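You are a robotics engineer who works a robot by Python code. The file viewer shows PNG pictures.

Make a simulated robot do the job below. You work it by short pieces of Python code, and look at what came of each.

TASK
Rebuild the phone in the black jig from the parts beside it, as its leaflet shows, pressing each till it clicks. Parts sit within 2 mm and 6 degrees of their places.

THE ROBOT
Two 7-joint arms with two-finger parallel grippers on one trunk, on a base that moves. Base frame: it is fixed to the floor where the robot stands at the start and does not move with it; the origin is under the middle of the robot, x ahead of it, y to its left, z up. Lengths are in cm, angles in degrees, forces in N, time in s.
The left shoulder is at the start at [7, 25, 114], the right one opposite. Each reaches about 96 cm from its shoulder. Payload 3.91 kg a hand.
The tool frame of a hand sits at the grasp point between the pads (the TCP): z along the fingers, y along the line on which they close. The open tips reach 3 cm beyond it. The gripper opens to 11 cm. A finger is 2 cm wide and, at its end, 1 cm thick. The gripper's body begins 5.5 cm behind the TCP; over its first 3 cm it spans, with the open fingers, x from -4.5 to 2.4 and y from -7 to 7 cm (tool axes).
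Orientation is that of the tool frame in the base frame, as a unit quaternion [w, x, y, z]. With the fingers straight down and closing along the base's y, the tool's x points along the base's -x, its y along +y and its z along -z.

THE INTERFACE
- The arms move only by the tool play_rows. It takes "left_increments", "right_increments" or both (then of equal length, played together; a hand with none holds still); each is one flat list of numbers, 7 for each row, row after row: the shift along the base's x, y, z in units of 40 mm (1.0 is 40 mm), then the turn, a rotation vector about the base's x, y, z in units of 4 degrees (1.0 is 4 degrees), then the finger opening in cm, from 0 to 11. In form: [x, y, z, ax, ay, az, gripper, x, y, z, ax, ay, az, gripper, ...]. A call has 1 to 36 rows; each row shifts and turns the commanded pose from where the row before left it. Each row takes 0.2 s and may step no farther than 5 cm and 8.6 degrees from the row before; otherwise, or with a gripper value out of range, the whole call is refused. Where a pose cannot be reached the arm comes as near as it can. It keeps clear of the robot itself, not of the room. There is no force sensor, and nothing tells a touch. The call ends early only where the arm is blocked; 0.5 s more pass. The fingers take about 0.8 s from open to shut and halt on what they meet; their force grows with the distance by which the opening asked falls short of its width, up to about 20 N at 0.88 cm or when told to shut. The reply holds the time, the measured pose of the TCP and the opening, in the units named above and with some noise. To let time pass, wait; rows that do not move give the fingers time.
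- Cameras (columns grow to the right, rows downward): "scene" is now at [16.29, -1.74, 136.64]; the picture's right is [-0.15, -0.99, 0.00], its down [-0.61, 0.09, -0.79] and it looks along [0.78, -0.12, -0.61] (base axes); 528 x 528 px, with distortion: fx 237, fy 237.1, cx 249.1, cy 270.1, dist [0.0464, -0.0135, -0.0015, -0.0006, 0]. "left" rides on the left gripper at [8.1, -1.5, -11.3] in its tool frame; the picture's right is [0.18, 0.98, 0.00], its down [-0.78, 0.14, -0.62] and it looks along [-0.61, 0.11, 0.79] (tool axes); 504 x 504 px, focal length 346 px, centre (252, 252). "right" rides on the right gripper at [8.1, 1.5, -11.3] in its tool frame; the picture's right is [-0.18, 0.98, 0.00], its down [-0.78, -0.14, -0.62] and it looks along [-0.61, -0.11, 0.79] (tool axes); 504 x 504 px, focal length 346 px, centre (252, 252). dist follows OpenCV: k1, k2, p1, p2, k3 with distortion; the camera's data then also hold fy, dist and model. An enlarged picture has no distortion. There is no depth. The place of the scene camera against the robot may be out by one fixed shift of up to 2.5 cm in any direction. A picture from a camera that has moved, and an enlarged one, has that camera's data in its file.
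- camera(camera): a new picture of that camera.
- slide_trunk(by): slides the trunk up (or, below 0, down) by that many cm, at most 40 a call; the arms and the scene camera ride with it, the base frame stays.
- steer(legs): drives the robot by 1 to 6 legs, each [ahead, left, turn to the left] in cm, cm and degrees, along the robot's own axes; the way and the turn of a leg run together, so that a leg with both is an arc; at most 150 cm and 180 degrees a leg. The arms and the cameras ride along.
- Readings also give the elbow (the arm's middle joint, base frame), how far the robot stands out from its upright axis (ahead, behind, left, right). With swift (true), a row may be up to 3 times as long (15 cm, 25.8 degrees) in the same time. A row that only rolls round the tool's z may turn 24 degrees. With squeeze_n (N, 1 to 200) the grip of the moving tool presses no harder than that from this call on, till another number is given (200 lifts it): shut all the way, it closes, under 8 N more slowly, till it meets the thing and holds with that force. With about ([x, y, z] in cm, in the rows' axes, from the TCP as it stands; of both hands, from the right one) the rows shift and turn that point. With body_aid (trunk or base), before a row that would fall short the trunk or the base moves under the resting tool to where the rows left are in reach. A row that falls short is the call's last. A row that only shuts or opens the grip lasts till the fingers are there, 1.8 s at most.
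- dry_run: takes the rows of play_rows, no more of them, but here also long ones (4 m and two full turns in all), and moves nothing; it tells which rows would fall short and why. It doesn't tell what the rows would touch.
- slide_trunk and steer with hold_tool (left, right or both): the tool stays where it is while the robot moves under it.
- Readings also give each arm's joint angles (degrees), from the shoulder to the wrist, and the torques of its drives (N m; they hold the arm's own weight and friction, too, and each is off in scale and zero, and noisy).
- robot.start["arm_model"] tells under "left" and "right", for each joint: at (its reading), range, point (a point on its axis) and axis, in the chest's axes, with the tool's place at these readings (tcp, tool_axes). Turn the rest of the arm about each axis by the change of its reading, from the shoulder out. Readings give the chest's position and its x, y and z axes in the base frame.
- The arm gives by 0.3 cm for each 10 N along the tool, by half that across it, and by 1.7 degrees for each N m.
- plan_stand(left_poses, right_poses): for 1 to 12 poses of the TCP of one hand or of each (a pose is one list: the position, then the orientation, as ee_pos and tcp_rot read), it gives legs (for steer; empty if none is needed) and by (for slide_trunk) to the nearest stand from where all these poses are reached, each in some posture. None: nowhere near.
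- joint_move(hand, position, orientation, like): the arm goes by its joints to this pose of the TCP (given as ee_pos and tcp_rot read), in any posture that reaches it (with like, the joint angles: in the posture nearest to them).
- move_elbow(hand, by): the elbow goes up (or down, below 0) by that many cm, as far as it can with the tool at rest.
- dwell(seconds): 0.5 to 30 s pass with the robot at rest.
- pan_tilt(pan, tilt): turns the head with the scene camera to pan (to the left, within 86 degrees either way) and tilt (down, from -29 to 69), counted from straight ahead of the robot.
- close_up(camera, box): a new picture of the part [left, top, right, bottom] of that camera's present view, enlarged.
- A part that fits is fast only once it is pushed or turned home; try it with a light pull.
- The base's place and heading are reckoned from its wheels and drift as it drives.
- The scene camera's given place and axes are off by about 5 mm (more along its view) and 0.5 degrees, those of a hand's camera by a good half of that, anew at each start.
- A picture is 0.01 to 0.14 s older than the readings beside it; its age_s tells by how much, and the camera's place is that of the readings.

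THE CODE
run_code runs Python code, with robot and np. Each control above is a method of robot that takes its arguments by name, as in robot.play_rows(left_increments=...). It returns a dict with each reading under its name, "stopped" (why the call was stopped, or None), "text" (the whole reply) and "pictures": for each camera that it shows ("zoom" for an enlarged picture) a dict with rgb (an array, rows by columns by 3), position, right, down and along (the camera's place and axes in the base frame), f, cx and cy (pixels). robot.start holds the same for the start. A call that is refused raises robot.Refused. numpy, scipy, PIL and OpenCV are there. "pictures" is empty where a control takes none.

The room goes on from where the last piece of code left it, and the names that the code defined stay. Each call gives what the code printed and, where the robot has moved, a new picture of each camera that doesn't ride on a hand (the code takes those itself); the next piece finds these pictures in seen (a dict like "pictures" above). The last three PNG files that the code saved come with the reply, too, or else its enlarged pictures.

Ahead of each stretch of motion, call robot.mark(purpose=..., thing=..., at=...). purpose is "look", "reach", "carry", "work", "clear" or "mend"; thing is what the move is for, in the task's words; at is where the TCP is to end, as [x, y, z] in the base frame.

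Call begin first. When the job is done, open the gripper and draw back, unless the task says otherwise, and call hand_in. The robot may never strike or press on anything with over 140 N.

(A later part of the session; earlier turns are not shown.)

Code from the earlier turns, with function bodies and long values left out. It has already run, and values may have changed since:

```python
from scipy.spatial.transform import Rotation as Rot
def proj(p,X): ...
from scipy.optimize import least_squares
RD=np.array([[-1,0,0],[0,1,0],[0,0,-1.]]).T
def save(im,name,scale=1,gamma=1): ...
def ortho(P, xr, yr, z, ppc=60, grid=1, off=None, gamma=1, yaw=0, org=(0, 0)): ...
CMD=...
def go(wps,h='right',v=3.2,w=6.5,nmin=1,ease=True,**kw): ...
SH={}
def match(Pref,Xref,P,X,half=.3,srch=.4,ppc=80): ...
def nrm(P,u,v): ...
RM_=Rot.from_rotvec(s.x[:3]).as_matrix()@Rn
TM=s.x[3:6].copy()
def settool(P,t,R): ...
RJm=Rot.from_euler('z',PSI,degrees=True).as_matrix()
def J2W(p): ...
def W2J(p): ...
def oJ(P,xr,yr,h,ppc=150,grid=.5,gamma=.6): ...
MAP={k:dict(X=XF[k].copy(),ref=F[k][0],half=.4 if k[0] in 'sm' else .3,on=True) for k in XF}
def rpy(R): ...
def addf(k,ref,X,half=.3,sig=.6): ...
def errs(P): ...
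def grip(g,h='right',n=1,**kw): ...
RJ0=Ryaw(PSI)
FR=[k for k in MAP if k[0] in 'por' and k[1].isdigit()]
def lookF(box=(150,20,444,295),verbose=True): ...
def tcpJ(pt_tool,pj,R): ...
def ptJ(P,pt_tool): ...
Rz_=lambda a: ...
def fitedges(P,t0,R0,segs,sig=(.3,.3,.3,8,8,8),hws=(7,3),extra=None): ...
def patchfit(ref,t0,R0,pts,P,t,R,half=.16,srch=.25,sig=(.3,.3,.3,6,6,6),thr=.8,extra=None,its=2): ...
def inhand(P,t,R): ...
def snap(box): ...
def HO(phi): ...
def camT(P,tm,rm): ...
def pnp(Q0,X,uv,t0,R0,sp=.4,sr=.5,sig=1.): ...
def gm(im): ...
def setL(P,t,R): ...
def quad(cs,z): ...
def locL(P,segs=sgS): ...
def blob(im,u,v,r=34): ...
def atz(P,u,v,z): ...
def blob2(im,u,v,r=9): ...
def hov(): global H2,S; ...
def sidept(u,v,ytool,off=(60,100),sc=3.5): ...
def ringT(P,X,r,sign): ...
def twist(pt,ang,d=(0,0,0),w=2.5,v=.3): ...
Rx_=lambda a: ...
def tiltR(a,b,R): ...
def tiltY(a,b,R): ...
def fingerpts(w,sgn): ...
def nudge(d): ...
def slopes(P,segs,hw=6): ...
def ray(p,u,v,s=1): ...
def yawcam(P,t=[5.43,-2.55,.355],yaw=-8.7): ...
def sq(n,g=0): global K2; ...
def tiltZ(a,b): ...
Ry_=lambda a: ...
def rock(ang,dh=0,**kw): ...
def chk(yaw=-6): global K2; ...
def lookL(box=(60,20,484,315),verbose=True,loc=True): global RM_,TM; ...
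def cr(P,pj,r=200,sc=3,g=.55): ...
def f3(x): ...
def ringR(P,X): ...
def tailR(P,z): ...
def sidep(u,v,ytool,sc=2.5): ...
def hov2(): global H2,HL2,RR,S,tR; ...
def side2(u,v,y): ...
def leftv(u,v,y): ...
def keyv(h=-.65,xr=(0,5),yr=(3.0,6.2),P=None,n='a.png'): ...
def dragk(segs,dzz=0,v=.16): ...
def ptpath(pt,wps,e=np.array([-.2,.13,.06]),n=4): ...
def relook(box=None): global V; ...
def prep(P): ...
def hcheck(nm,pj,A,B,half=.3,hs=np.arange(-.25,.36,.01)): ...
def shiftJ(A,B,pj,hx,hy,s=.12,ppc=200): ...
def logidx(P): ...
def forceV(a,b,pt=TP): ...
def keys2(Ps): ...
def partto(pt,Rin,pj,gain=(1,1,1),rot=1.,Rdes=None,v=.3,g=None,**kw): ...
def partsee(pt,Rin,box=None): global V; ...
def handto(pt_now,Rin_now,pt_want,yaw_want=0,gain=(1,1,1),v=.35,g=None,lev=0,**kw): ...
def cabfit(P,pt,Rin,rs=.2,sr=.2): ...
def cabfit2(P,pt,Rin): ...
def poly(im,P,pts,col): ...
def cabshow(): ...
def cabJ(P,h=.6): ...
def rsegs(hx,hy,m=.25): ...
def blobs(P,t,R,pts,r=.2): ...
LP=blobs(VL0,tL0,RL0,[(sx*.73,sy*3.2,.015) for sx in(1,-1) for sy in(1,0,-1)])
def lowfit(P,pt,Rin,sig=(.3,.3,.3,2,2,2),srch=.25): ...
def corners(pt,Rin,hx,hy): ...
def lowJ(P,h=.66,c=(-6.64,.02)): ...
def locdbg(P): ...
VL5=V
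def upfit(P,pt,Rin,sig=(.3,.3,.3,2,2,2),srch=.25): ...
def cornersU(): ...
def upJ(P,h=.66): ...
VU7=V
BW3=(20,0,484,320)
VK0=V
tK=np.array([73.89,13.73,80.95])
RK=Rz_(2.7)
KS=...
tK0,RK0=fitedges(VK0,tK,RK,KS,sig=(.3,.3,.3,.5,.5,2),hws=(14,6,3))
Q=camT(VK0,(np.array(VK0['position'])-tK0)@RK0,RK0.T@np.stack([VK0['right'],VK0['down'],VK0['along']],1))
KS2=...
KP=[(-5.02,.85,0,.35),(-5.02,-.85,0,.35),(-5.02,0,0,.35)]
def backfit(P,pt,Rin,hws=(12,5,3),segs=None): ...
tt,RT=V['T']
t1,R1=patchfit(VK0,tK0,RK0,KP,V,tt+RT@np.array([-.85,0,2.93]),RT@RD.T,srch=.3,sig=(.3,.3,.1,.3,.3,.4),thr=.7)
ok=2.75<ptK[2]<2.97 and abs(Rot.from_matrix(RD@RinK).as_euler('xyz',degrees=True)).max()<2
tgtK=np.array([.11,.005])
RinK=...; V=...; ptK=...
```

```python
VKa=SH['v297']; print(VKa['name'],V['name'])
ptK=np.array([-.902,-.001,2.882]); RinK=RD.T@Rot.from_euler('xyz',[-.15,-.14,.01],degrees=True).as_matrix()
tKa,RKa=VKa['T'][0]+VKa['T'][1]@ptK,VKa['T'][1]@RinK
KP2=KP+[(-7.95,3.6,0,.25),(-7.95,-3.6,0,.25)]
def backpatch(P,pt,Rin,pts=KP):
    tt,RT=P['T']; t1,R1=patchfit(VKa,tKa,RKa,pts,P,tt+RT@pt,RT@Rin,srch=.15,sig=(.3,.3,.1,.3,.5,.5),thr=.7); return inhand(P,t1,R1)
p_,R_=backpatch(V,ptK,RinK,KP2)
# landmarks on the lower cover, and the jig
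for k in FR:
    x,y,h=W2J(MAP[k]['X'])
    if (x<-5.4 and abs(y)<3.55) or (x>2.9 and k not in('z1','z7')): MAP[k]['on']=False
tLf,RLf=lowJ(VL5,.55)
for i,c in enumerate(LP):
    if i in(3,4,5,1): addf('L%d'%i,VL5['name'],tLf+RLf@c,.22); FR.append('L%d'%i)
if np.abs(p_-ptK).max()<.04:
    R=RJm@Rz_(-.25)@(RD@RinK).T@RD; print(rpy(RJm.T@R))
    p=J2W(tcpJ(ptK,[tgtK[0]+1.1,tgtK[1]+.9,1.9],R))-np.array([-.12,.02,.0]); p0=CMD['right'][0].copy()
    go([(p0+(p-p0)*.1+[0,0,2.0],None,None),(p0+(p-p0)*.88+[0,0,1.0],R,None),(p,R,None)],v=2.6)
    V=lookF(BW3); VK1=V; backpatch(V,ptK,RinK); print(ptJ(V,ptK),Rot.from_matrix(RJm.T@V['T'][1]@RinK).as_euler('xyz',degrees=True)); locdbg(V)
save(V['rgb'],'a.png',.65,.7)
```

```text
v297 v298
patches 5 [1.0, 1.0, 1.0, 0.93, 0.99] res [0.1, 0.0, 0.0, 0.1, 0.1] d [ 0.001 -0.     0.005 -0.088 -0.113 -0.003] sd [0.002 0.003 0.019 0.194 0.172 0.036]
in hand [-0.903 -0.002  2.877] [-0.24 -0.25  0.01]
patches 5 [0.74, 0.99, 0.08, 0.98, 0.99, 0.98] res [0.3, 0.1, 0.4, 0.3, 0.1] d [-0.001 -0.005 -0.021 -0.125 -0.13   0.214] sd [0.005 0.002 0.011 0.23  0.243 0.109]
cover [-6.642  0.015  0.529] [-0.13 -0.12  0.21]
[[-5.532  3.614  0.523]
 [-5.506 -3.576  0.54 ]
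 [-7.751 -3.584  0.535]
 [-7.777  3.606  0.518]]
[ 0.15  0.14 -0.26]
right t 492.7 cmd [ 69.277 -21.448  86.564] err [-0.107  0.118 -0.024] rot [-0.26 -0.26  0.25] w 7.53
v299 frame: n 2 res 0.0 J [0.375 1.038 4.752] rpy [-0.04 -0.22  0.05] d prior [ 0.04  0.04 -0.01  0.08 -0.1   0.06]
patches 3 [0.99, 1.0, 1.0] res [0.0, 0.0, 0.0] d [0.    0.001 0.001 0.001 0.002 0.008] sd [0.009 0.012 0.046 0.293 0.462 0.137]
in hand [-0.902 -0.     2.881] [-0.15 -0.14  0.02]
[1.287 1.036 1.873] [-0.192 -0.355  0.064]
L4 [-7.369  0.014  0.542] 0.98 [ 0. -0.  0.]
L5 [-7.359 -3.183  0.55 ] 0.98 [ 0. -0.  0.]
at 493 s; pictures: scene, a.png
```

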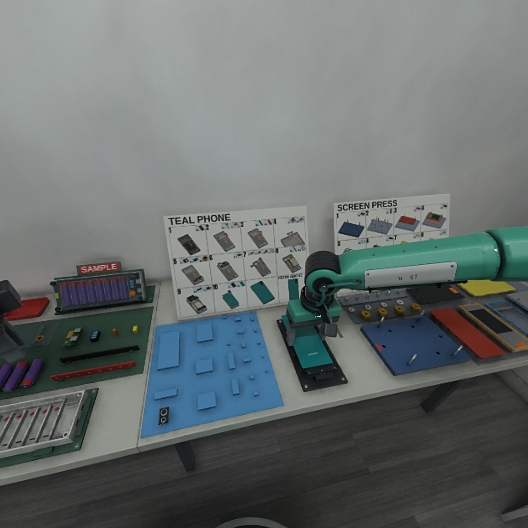

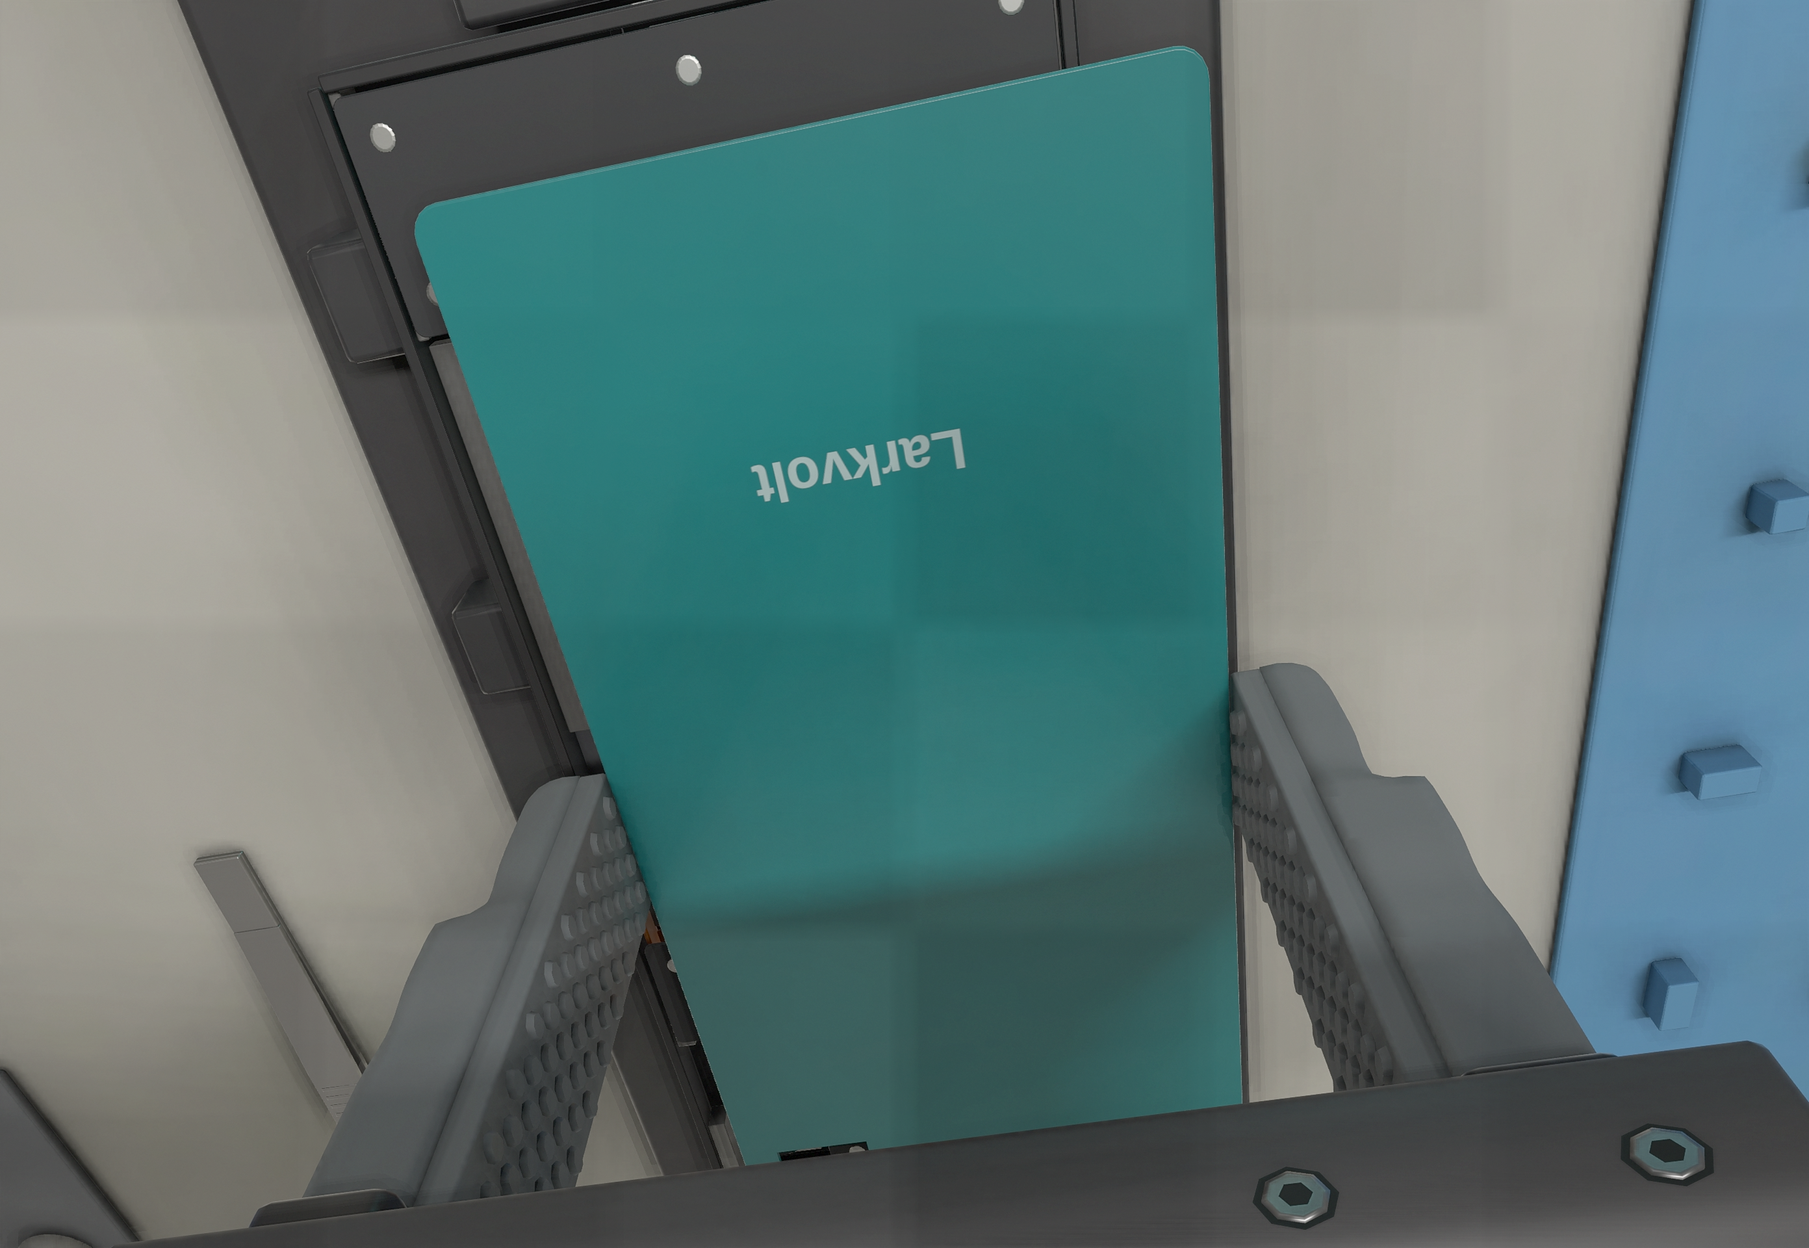

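```python
a=oJ(V,(-8.6,-5),(-5,4.6),.565,190,.25,.45); save(a,'a.png')
b=np.hstack([oJ(V,(-3,0),(-4.8,-3),.565,220,.25,.45),oJ(V,(3.2,6.2),(-4.8,-3),.565,220,.25,.45),oJ(VU7,(3.2,6.2),(-4.8,-3),.565,220,.25,.45),oJ(VU7,(-3,0),(-4.8,-3),.565,220,.25,.45)]); save(b,'b.png')
```

```text
at 493 s; pictures: a.png, b.png
```

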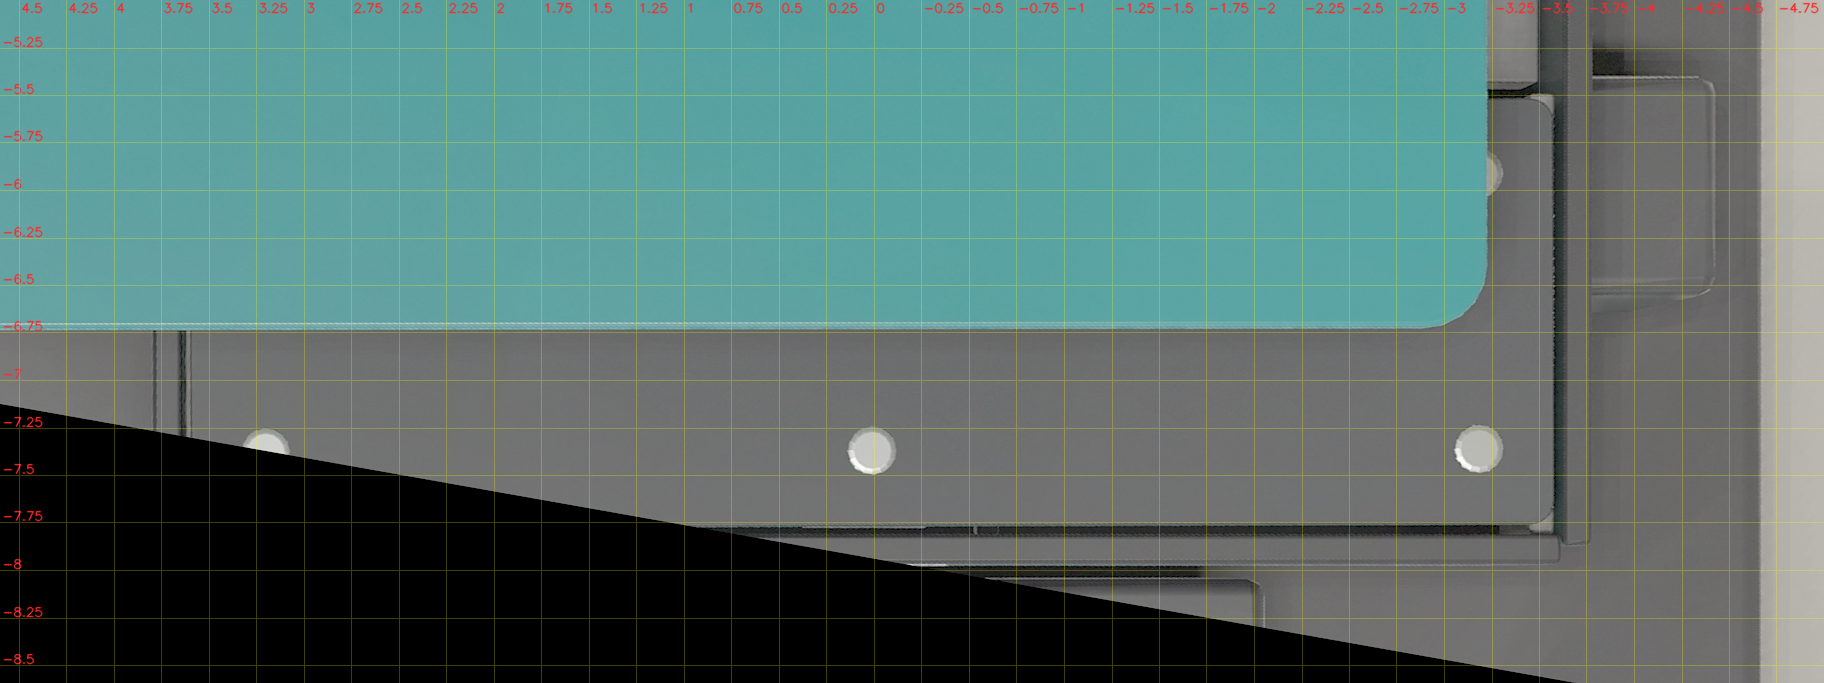

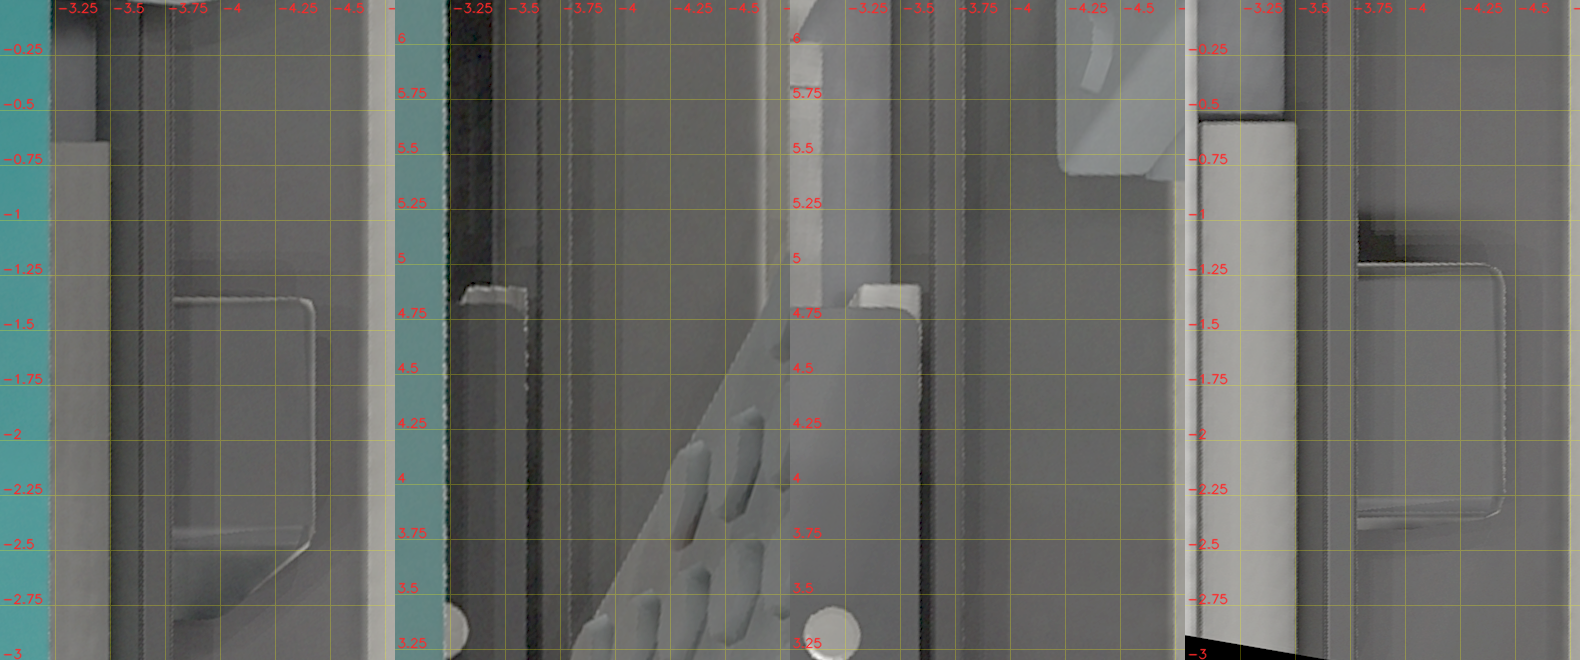

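```python
save(oJ(V,(-9,0),(-5.2,-1.5),.1,150,.5,.45),'b.png')
for k,(x,y,h,hf) in dict(j1=(-5.42,-4.52,.1,.25),j2=(-6.42,-4.52,.1,.25),j3=(-1.27,-4.52,.1,.25),j4=(-2.25,-4.52,.1,.22),j5=(-8.17,-2.1,.1,.12)).items():
    addf(k,VK1['name'],J2W((x,y,h)),hf); FR.append(k)
tgtK=np.array([.115,-.005]); RdK=RJm@Rz_(-.1)
partto(ptK,RinK,(tgtK[0],tgtK[1],1.02),Rdes=RdK,rot=.8,v=.5)
V=lookF(BW3); VK2=V; locdbg(V); print(ptJ(V,ptK),Rot.from_matrix(RJm.T@V['T'][1]@RinK).as_euler('xyz',degrees=True),'e',errs(V)[0]); print(corners(ptK,RinK,8.1,3.8))
save(V['rgb'],'a.png',.65,.6)
```

```text
v300 frame: n 2 res 0.0 J [-0.87  -0.17   3.912] rpy [ 0.92 -0.4  -0.38] d prior [ 0.04  0.08 -0.12  0.47 -0.15  0.31]
j1 [-5.42 -4.52  0.1 ] 0.9 [ 0. -0.  0.]
j4 [-2.25 -4.52  0.1 ] 0.83 [-0.007  0.004  0.   ]
j5 [-8.17 -2.1   0.1 ] 0.95 [-0. -0.  0.]
[ 0.052 -0.131  1.037] [ 0.77  -0.545 -0.377] e [-0.146 -0.007 -0.023]
[[ 8.176  3.615  1.165]
 [ 8.127 -3.984  1.063]
 [-8.072 -3.877  0.909]
 [-8.023  3.722  1.011]]
at 494 s; pictures: scene, b.png, a.png
```

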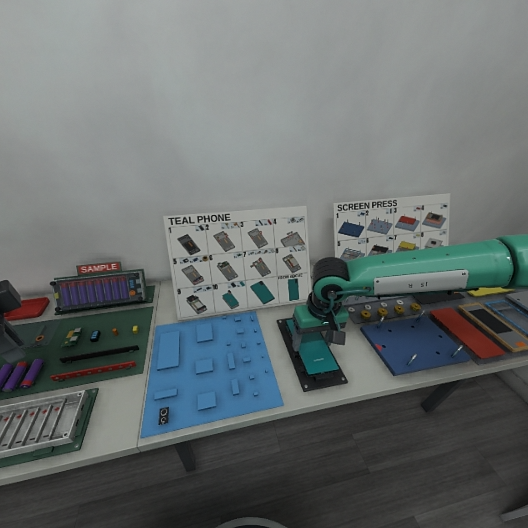

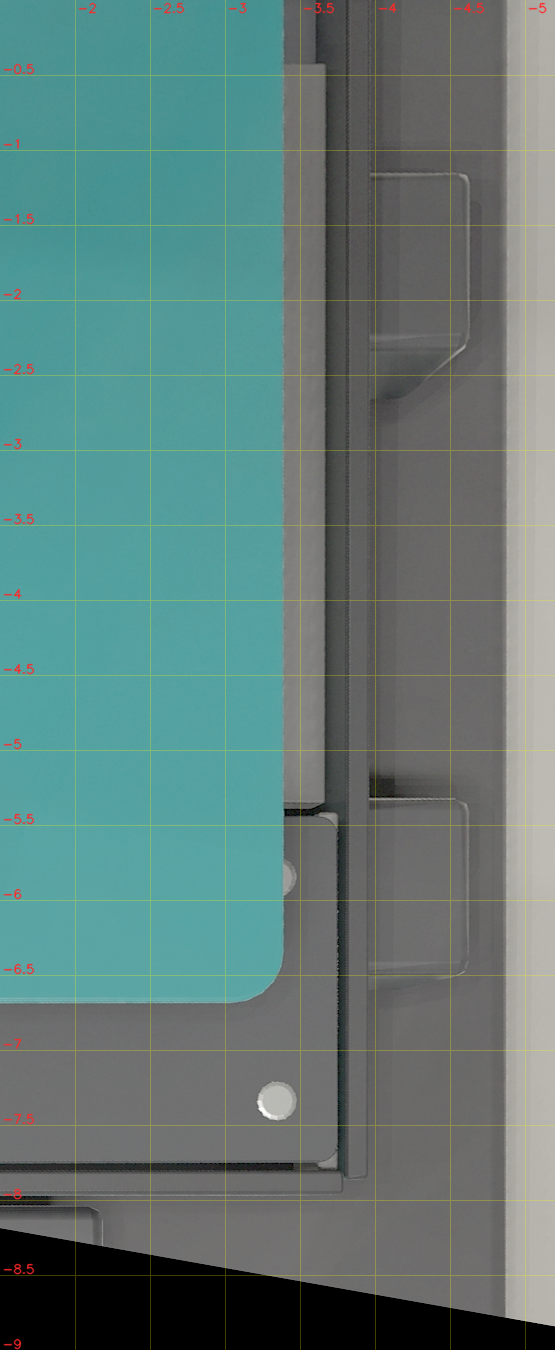

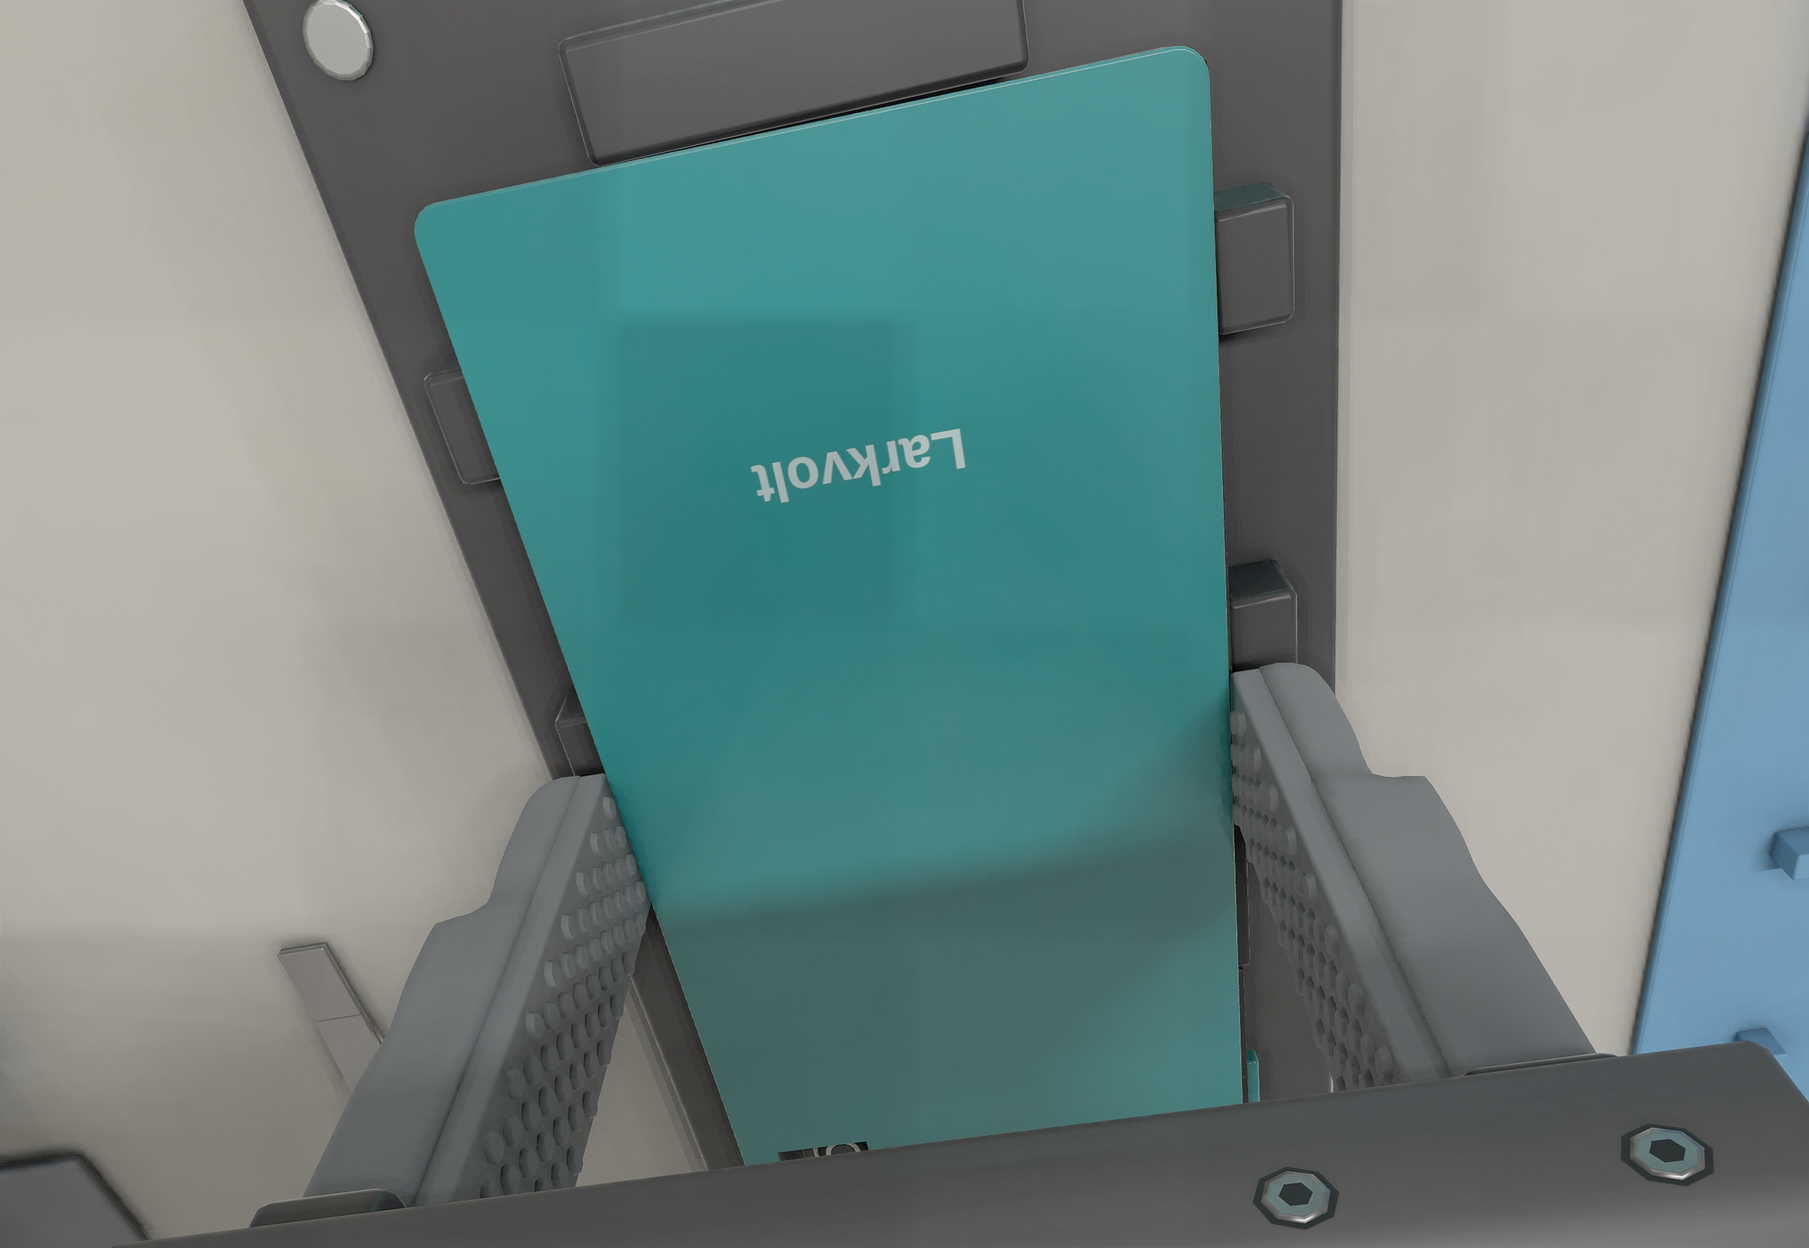

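```python
for ref in ('v260','v263','v264','v265','v277','v294'):
    print(ref,[shiftJ(SH[ref],VK1,(x,y,h),hf,hf,s=.15,ppc=120) for x,y,h,hf in((-5.42,-4.52,.1,.22),(-6.42,-4.52,.1,.22),(-1.27,-4.52,.1,.22),(-2.25,-4.52,.1,.22),(-8.17,-2.1,.1,.12))])
a=[oJ(P,(-10.5,7.5),(-5.3,5.3),.1,80,1,.5) for P in (SH['v263'],V)]; save(np.hstack(a),'a.png')
```

```text
v260 [(np.float64(0.025), np.float64(-0.033), 0.85), (np.float64(0.02), np.float64(-0.033), 0.74), (np.float64(0.026), np.float64(-0.035), 0.9), (np.float64(0.035), np.float64(-0.033), 0.89), (np.float64(0.002), np.float64(-0.016), 0.94)]
v263 [(np.float64(0.026), np.float64(-0.044), 0.84), (np.float64(0.019), np.float64(-0.043), 0.86), (np.float64(0.031), np.float64(-0.052), 0.91), (np.float64(0.038), np.float64(-0.052), 0.88), (np.float64(0.002), np.float64(-0.014), 0.93)]
v264 [(np.float64(0.028), np.float64(-0.003), 0.81), (np.float64(0.025), np.float64(-0.007), 0.78), (np.float64(0.009), np.float64(0.014), 0.92), (np.float64(0.016), np.float64(0.015), 0.88), (np.float64(0.003), np.float64(-0.016), 0.94)]
v265 [(np.float64(0.024), np.float64(-0.006), 0.75), (np.float64(0.023), np.float64(-0.008), 0.79), (np.float64(0.016), np.float64(-0.001), 0.93), (np.float64(0.016), np.float64(-0.001), 0.92), (np.float64(0.006), np.float64(-0.002), 0.94)]
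v277 [(np.float64(0.046), np.float64(-0.001), 0.66), (np.float64(0.066), np.float64(-0.002), 0.66), None, None, (np.float64(0.002), np.float64(-0.003), 0.7)]
v294 [None, None, (np.float64(-0.015), np.float64(0.005), 0.49), (np.float64(-0.029), np.float64(0.018), 0.58), None]
at 494 s; pictures: a.png
```

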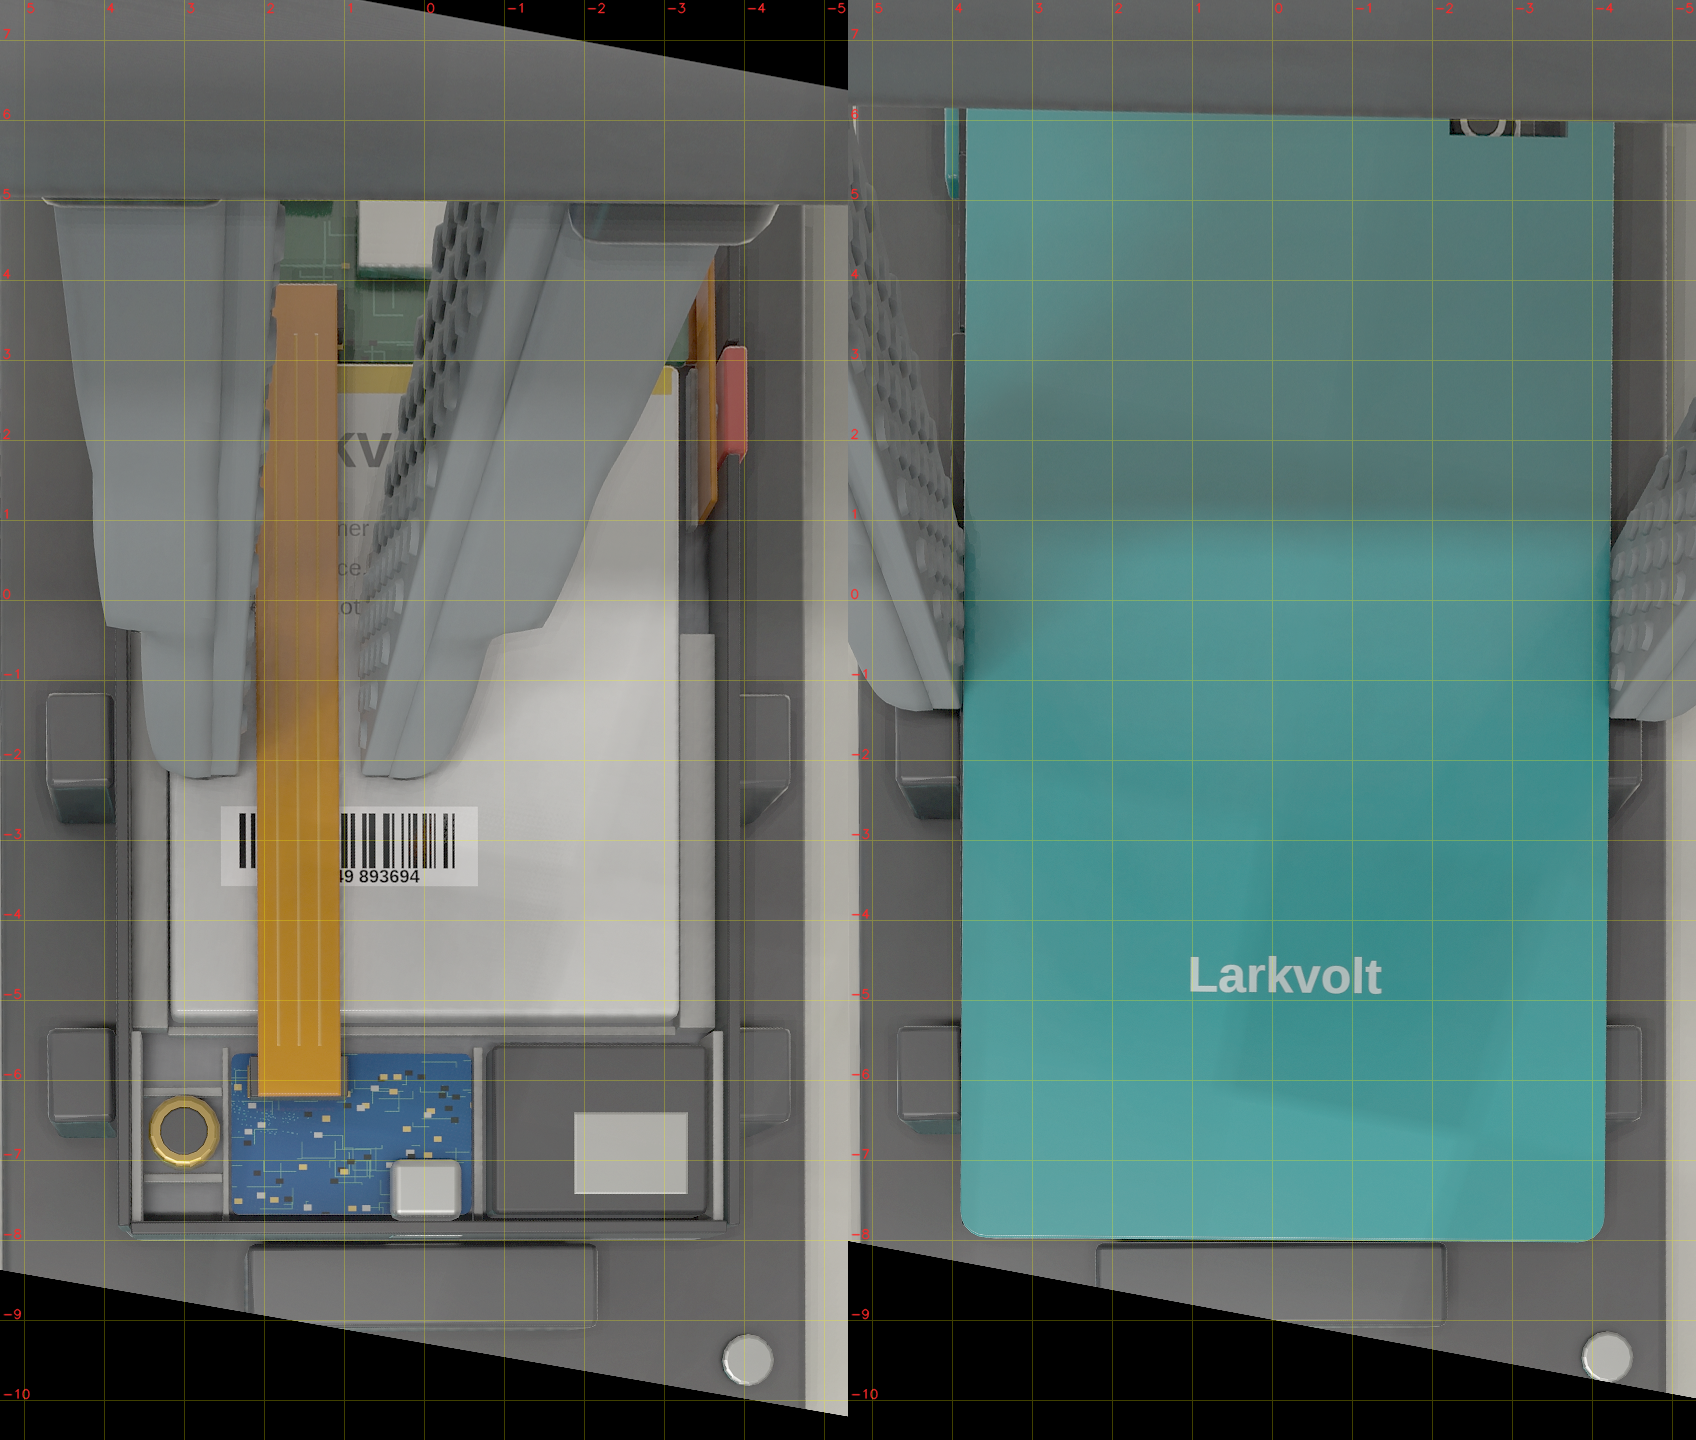

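```python
for k,(x,y,h,hf,rf) in dict(j6=(-5.45,4.6,.1,.22,'v264'),j7=(-6.42,4.6,.1,.22,'v264'),j8=(-2.2,4.6,.1,.22,'v264'),j9=(-8.2,2.12,.1,.14,'v264'),j10=(-8.95,-2.05,.1,.2,'v264'),j2=(-6.42,-4.52,.1,.2,'v264'),j4=(-2.25,-4.55,.1,.18,VK1['name'])).items():
    addf(k,rf,J2W((x,y,h)),hf)
    if k not in FR: FR.append(k)
c=blobs(SH['v264'],MAP['s4']['X'],np.eye(3),[(0,0,0)],r=.5)[0]; addf('j11','v264',MAP['s4']['X']+c,.4); FR.append('j11')
def locF2(P,thr=.72,srch=(.3,.12,.06),sig=(.2,.35)):
    keys=[k for k in FR if MAP[k]['on'] and k[0] in 'jK']; t0,R0=P['prior']; settool(P,t0,R0)
    for sr in srch:
        ob={}
        for k in keys:
            m=MAP[k]; Y,sc=match(SH[m['ref']],m['X'],P,m['X'],half=m['half'],srch=sr)
            if Y is not None and sc>thr: ob[k]=proj(P,Y)
        Xs=np.array([MAP[k]['X'] for k in ob]); uv=np.array([nrm(P,*ob[k]) for k in ob])
        def f(x):
            R=Rot.from_rotvec(np.radians(x[3:])).as_matrix()@R0; c=t0+x[:3]+R@TM; q=(Xs-c)@(R@RM_)
            return np.r_[((q[:,:2]/q[:,2:]-uv)*P['f']/1.2).ravel(),x[:3]/sig[0],x[3:5]/sig[1],x[5]/1]
        s=least_squares(f,np.zeros(6),loss='soft_l1',f_scale=1.5); s=least_squares(f,s.x,loss='cauchy',f_scale=2)
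        settool(P,t0+s.x[:3],Rot.from_rotvec(np.radians(s.x[3:])).as_matrix()@R0)
    e=np.linalg.norm(s.fun[:-6].reshape(-1,2)*1.2,axis=1); print(P['name'],{k:round(float(v),1) for k,v in zip(ob,e)},'d prior',s.x.round(2))
def backsee():
    print(ptJ(V,ptK),Rot.from_matrix(RJm.T@V['T'][1]@RinK).as_euler('xyz',degrees=True),'e',errs(V)[0],'tips',ptJ(V,[0,3.8,3.115])[2].round(2),ptJ(V,[0,-3.8,3.115])[2].round(2)); C=corners(ptK,RinK,8.1,3.8); print(C); return C
locF2(V); backsee()
save(np.hstack([oJ(V,(0,6.2),(3.2,4.6),.52,200,.25,.45),oJ(VU7,(0,6.2),(3.2,4.6),.52,200,.25,.45)]),'a.png')
```

```text
v300 {'j1': 1.0, 'j2': 2.7, 'j4': 1.2, 'j5': 3.5, 'j6': 0.6, 'j7': 1.0, 'j8': 1.3, 'j9': 2.1, 'j11': 1.9} d prior [ 0.04  0.14 -0.15 -0.28  0.14  0.22]
[ 0.045 -0.109  1.   ] [ 0.033 -0.231 -0.464] e [-0.141  0.053 -0.055] tips 0.78 0.75
[[ 8.175  3.625  1.035]
 [ 8.113 -3.975  1.03 ]
 [-8.086 -3.844  0.965]
 [-8.024  3.756  0.969]]
at 494 s; pictures: a.png
```

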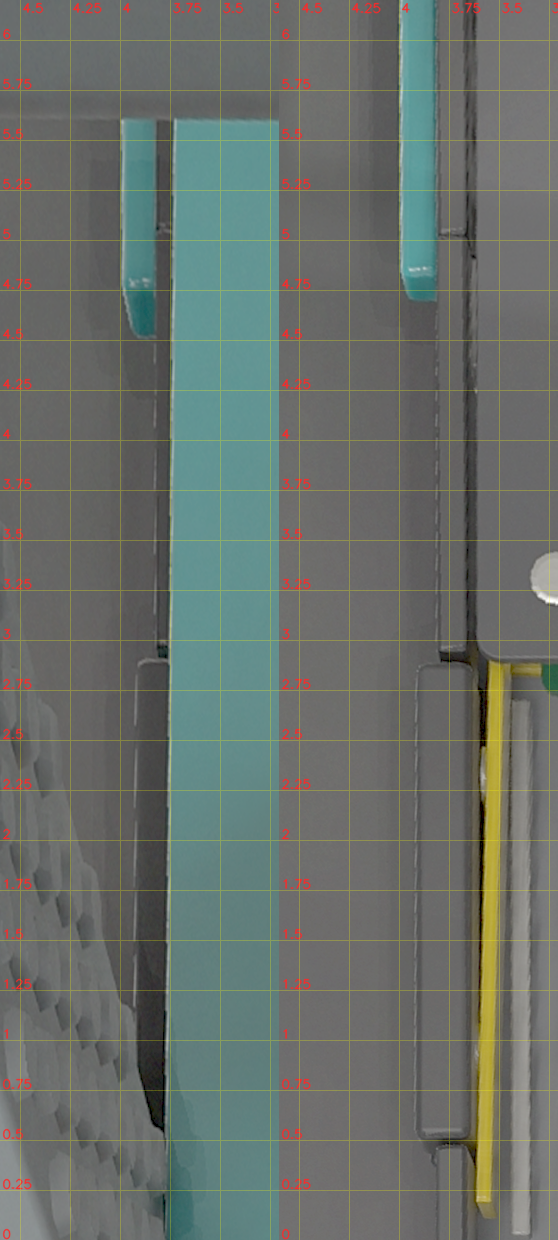

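```python
addf('K1',V['name'],J2W((4.8,3.93,.52)),.1); FR.append('K1')
partto(ptK,RinK,(tgtK[0],tgtK[1],.83),Rdes=RdK,rot=.9,v=.15)
V=snap(BW3); VK3=V; locF2(V); C=backsee(); backpatch(V,ptK,RinK)
save(V['rgb'],'a.png',.65,.6)
```

```text
v301 {'j1': 1.5, 'j2': 3.1, 'j4': 1.1, 'j5': 2.0, 'j6': 0.5, 'j7': 0.7, 'j8': 1.1, 'j9': 2.8, 'j10': 1.1, 'j11': 1.1} d prior [ 0.04 -0.18 -0.02 -0.2   0.05  0.18]
[0.088 0.051 0.831] [0.121 0.371 0.066] e [-0.15   0.099 -0.048] tips 0.62 0.59
[[ 8.184  3.86   0.787]
 [ 8.192 -3.74   0.77 ]
 [-8.007 -3.759  0.875]
 [-8.016  3.841  0.892]]
patches 3 [0.99, 1.0, 1.0] res [0.0, 0.0, 0.0] d [0.    0.    0.001 0.001 0.003 0.007] sd [0.008 0.012 0.046 0.294 0.462 0.135]
in hand [-0.902 -0.001  2.881] [-0.15 -0.14  0.02]
at 495 s; pictures: scene, a.png
```

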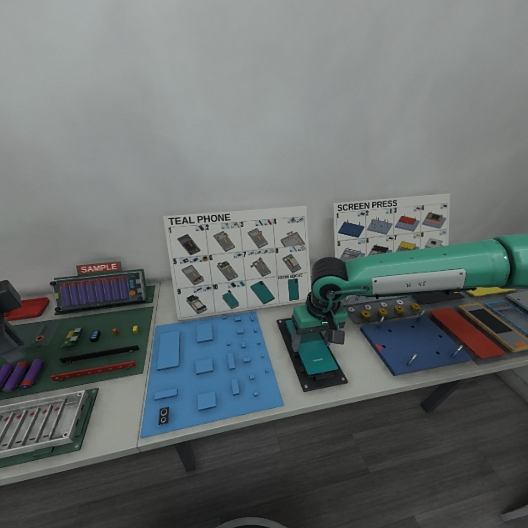

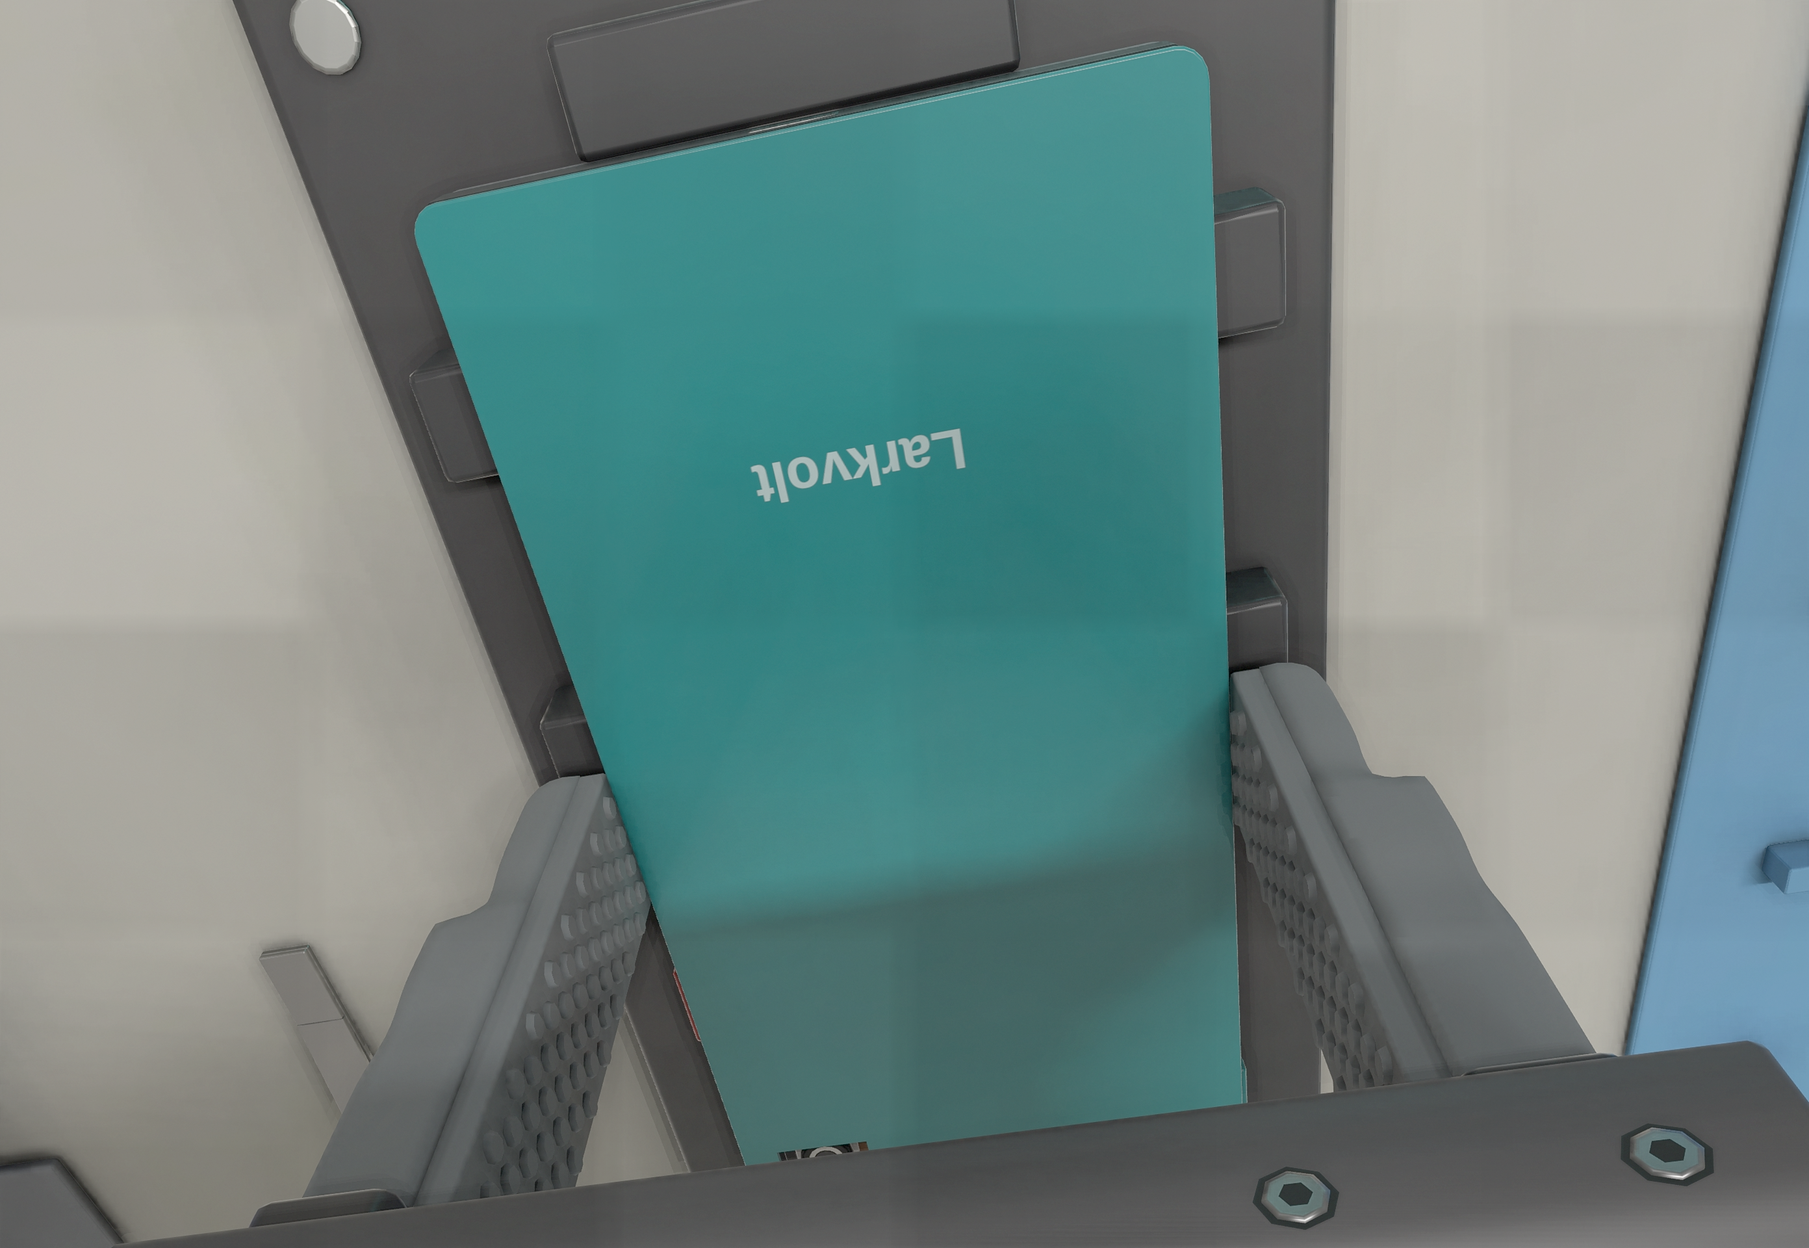

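```python
partto(ptK,RinK,(tgtK[0],tgtK[1],.82),Rdes=RdK,gain=(.7,.7,1),rot=.55,v=.15,nmin=2)
V=snap(BW3); VK3=V; locF2(V); C=backsee(); q=ptJ(V,ptK)
def backJ(P,h=.76,segs=None):
    t1,R1=patchfit(VKa,tKa,RKa,KP,P,J2W((tgtK[0],tgtK[1],h)),RJm,srch=.2,sig=(.3,.3,.06,.2,.2,.4),thr=.7)
    t1,R1=fitedges(P,t1,R1,segs or KS2,sig=(.3,.3,.3,.3,1,2),hws=(6,3))
    print('back',W2J(t1),Rot.from_matrix(RJm.T@R1).as_euler('xyz',degrees=True).round(2)); print(np.array([W2J(t1+R1@np.array([sx*8.1,sy*3.8,0])) for sx,sy in((1,1),(1,-1),(-1,-1),(-1,1))])); return t1,R1
if abs(q[0]-tgtK[0])<.06 and abs(q[1]-tgtK[1])<.045:
    robot.mark(purpose='clear',thing='teal back cover',at=[float(x) for x in CMD['right'][0]+[0,0,.5]])
    grip(8.0,squeeze_n=7); V=snap(BW3); VK4=V; locF2(V); backJ(V)
save(V['rgb'],'a.png',.65,.6)
```

```text
v302 {'j1': 1.0, 'j2': 3.7, 'j4': 0.8, 'j5': 1.8, 'j6': 0.5, 'j7': 0.7, 'j8': 1.1, 'j9': 2.5, 'j10': 1.2} d prior [ 0.04  0.06 -0.04 -0.39  0.06  0.31]
[ 0.153 -0.014  0.866] [-0.076 -0.068  0.082] e [-0.115  0.08  -0.005] tips 0.64 0.63
[[ 8.247  3.798  0.87 ]
 [ 8.258 -3.802  0.88 ]
 [-7.942 -3.826  0.861]
 [-7.953  3.774  0.851]]
right t 496.3 cmd [ 68.259 -22.48   85.534] err [-0.119  0.12  -0.114] rot [ 0.27 -0.43 -0.08] w 8.03
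v303 {'j1': 1.4, 'j2': 3.4, 'j4': 1.2, 'j5': 1.9, 'j6': 0.4, 'j7': 0.7, 'j8': 1.3, 'j9': 2.8, 'j10': 1.2, 'j11': 0.9} d prior [-0.01 -0.    0.03 -0.32  0.07  0.3 ]
patches 3 [1.0, 1.0, 1.0] res [0.0, 0.0, 0.0] d [ 0.003  0.015  0.005 -0.013  0.004  0.161] sd [0.008 0.011 0.029 0.198 0.194 0.12 ]
edges d [-0.033 -0.094  0.247  5.915  0.155 -0.074] sd [0.002 0.004 0.016 0.312 0.021 0.005] res 0.43
back [ 0.081 -0.082  1.012] [ 5.9  -0.15  0.08]
[[ 8.175  3.709  1.424]
 [ 8.187 -3.851  0.642]
 [-8.013 -3.873  0.6  ]
 [-8.025  3.686  1.382]]
at 496 s; pictures: scene, a.png
```

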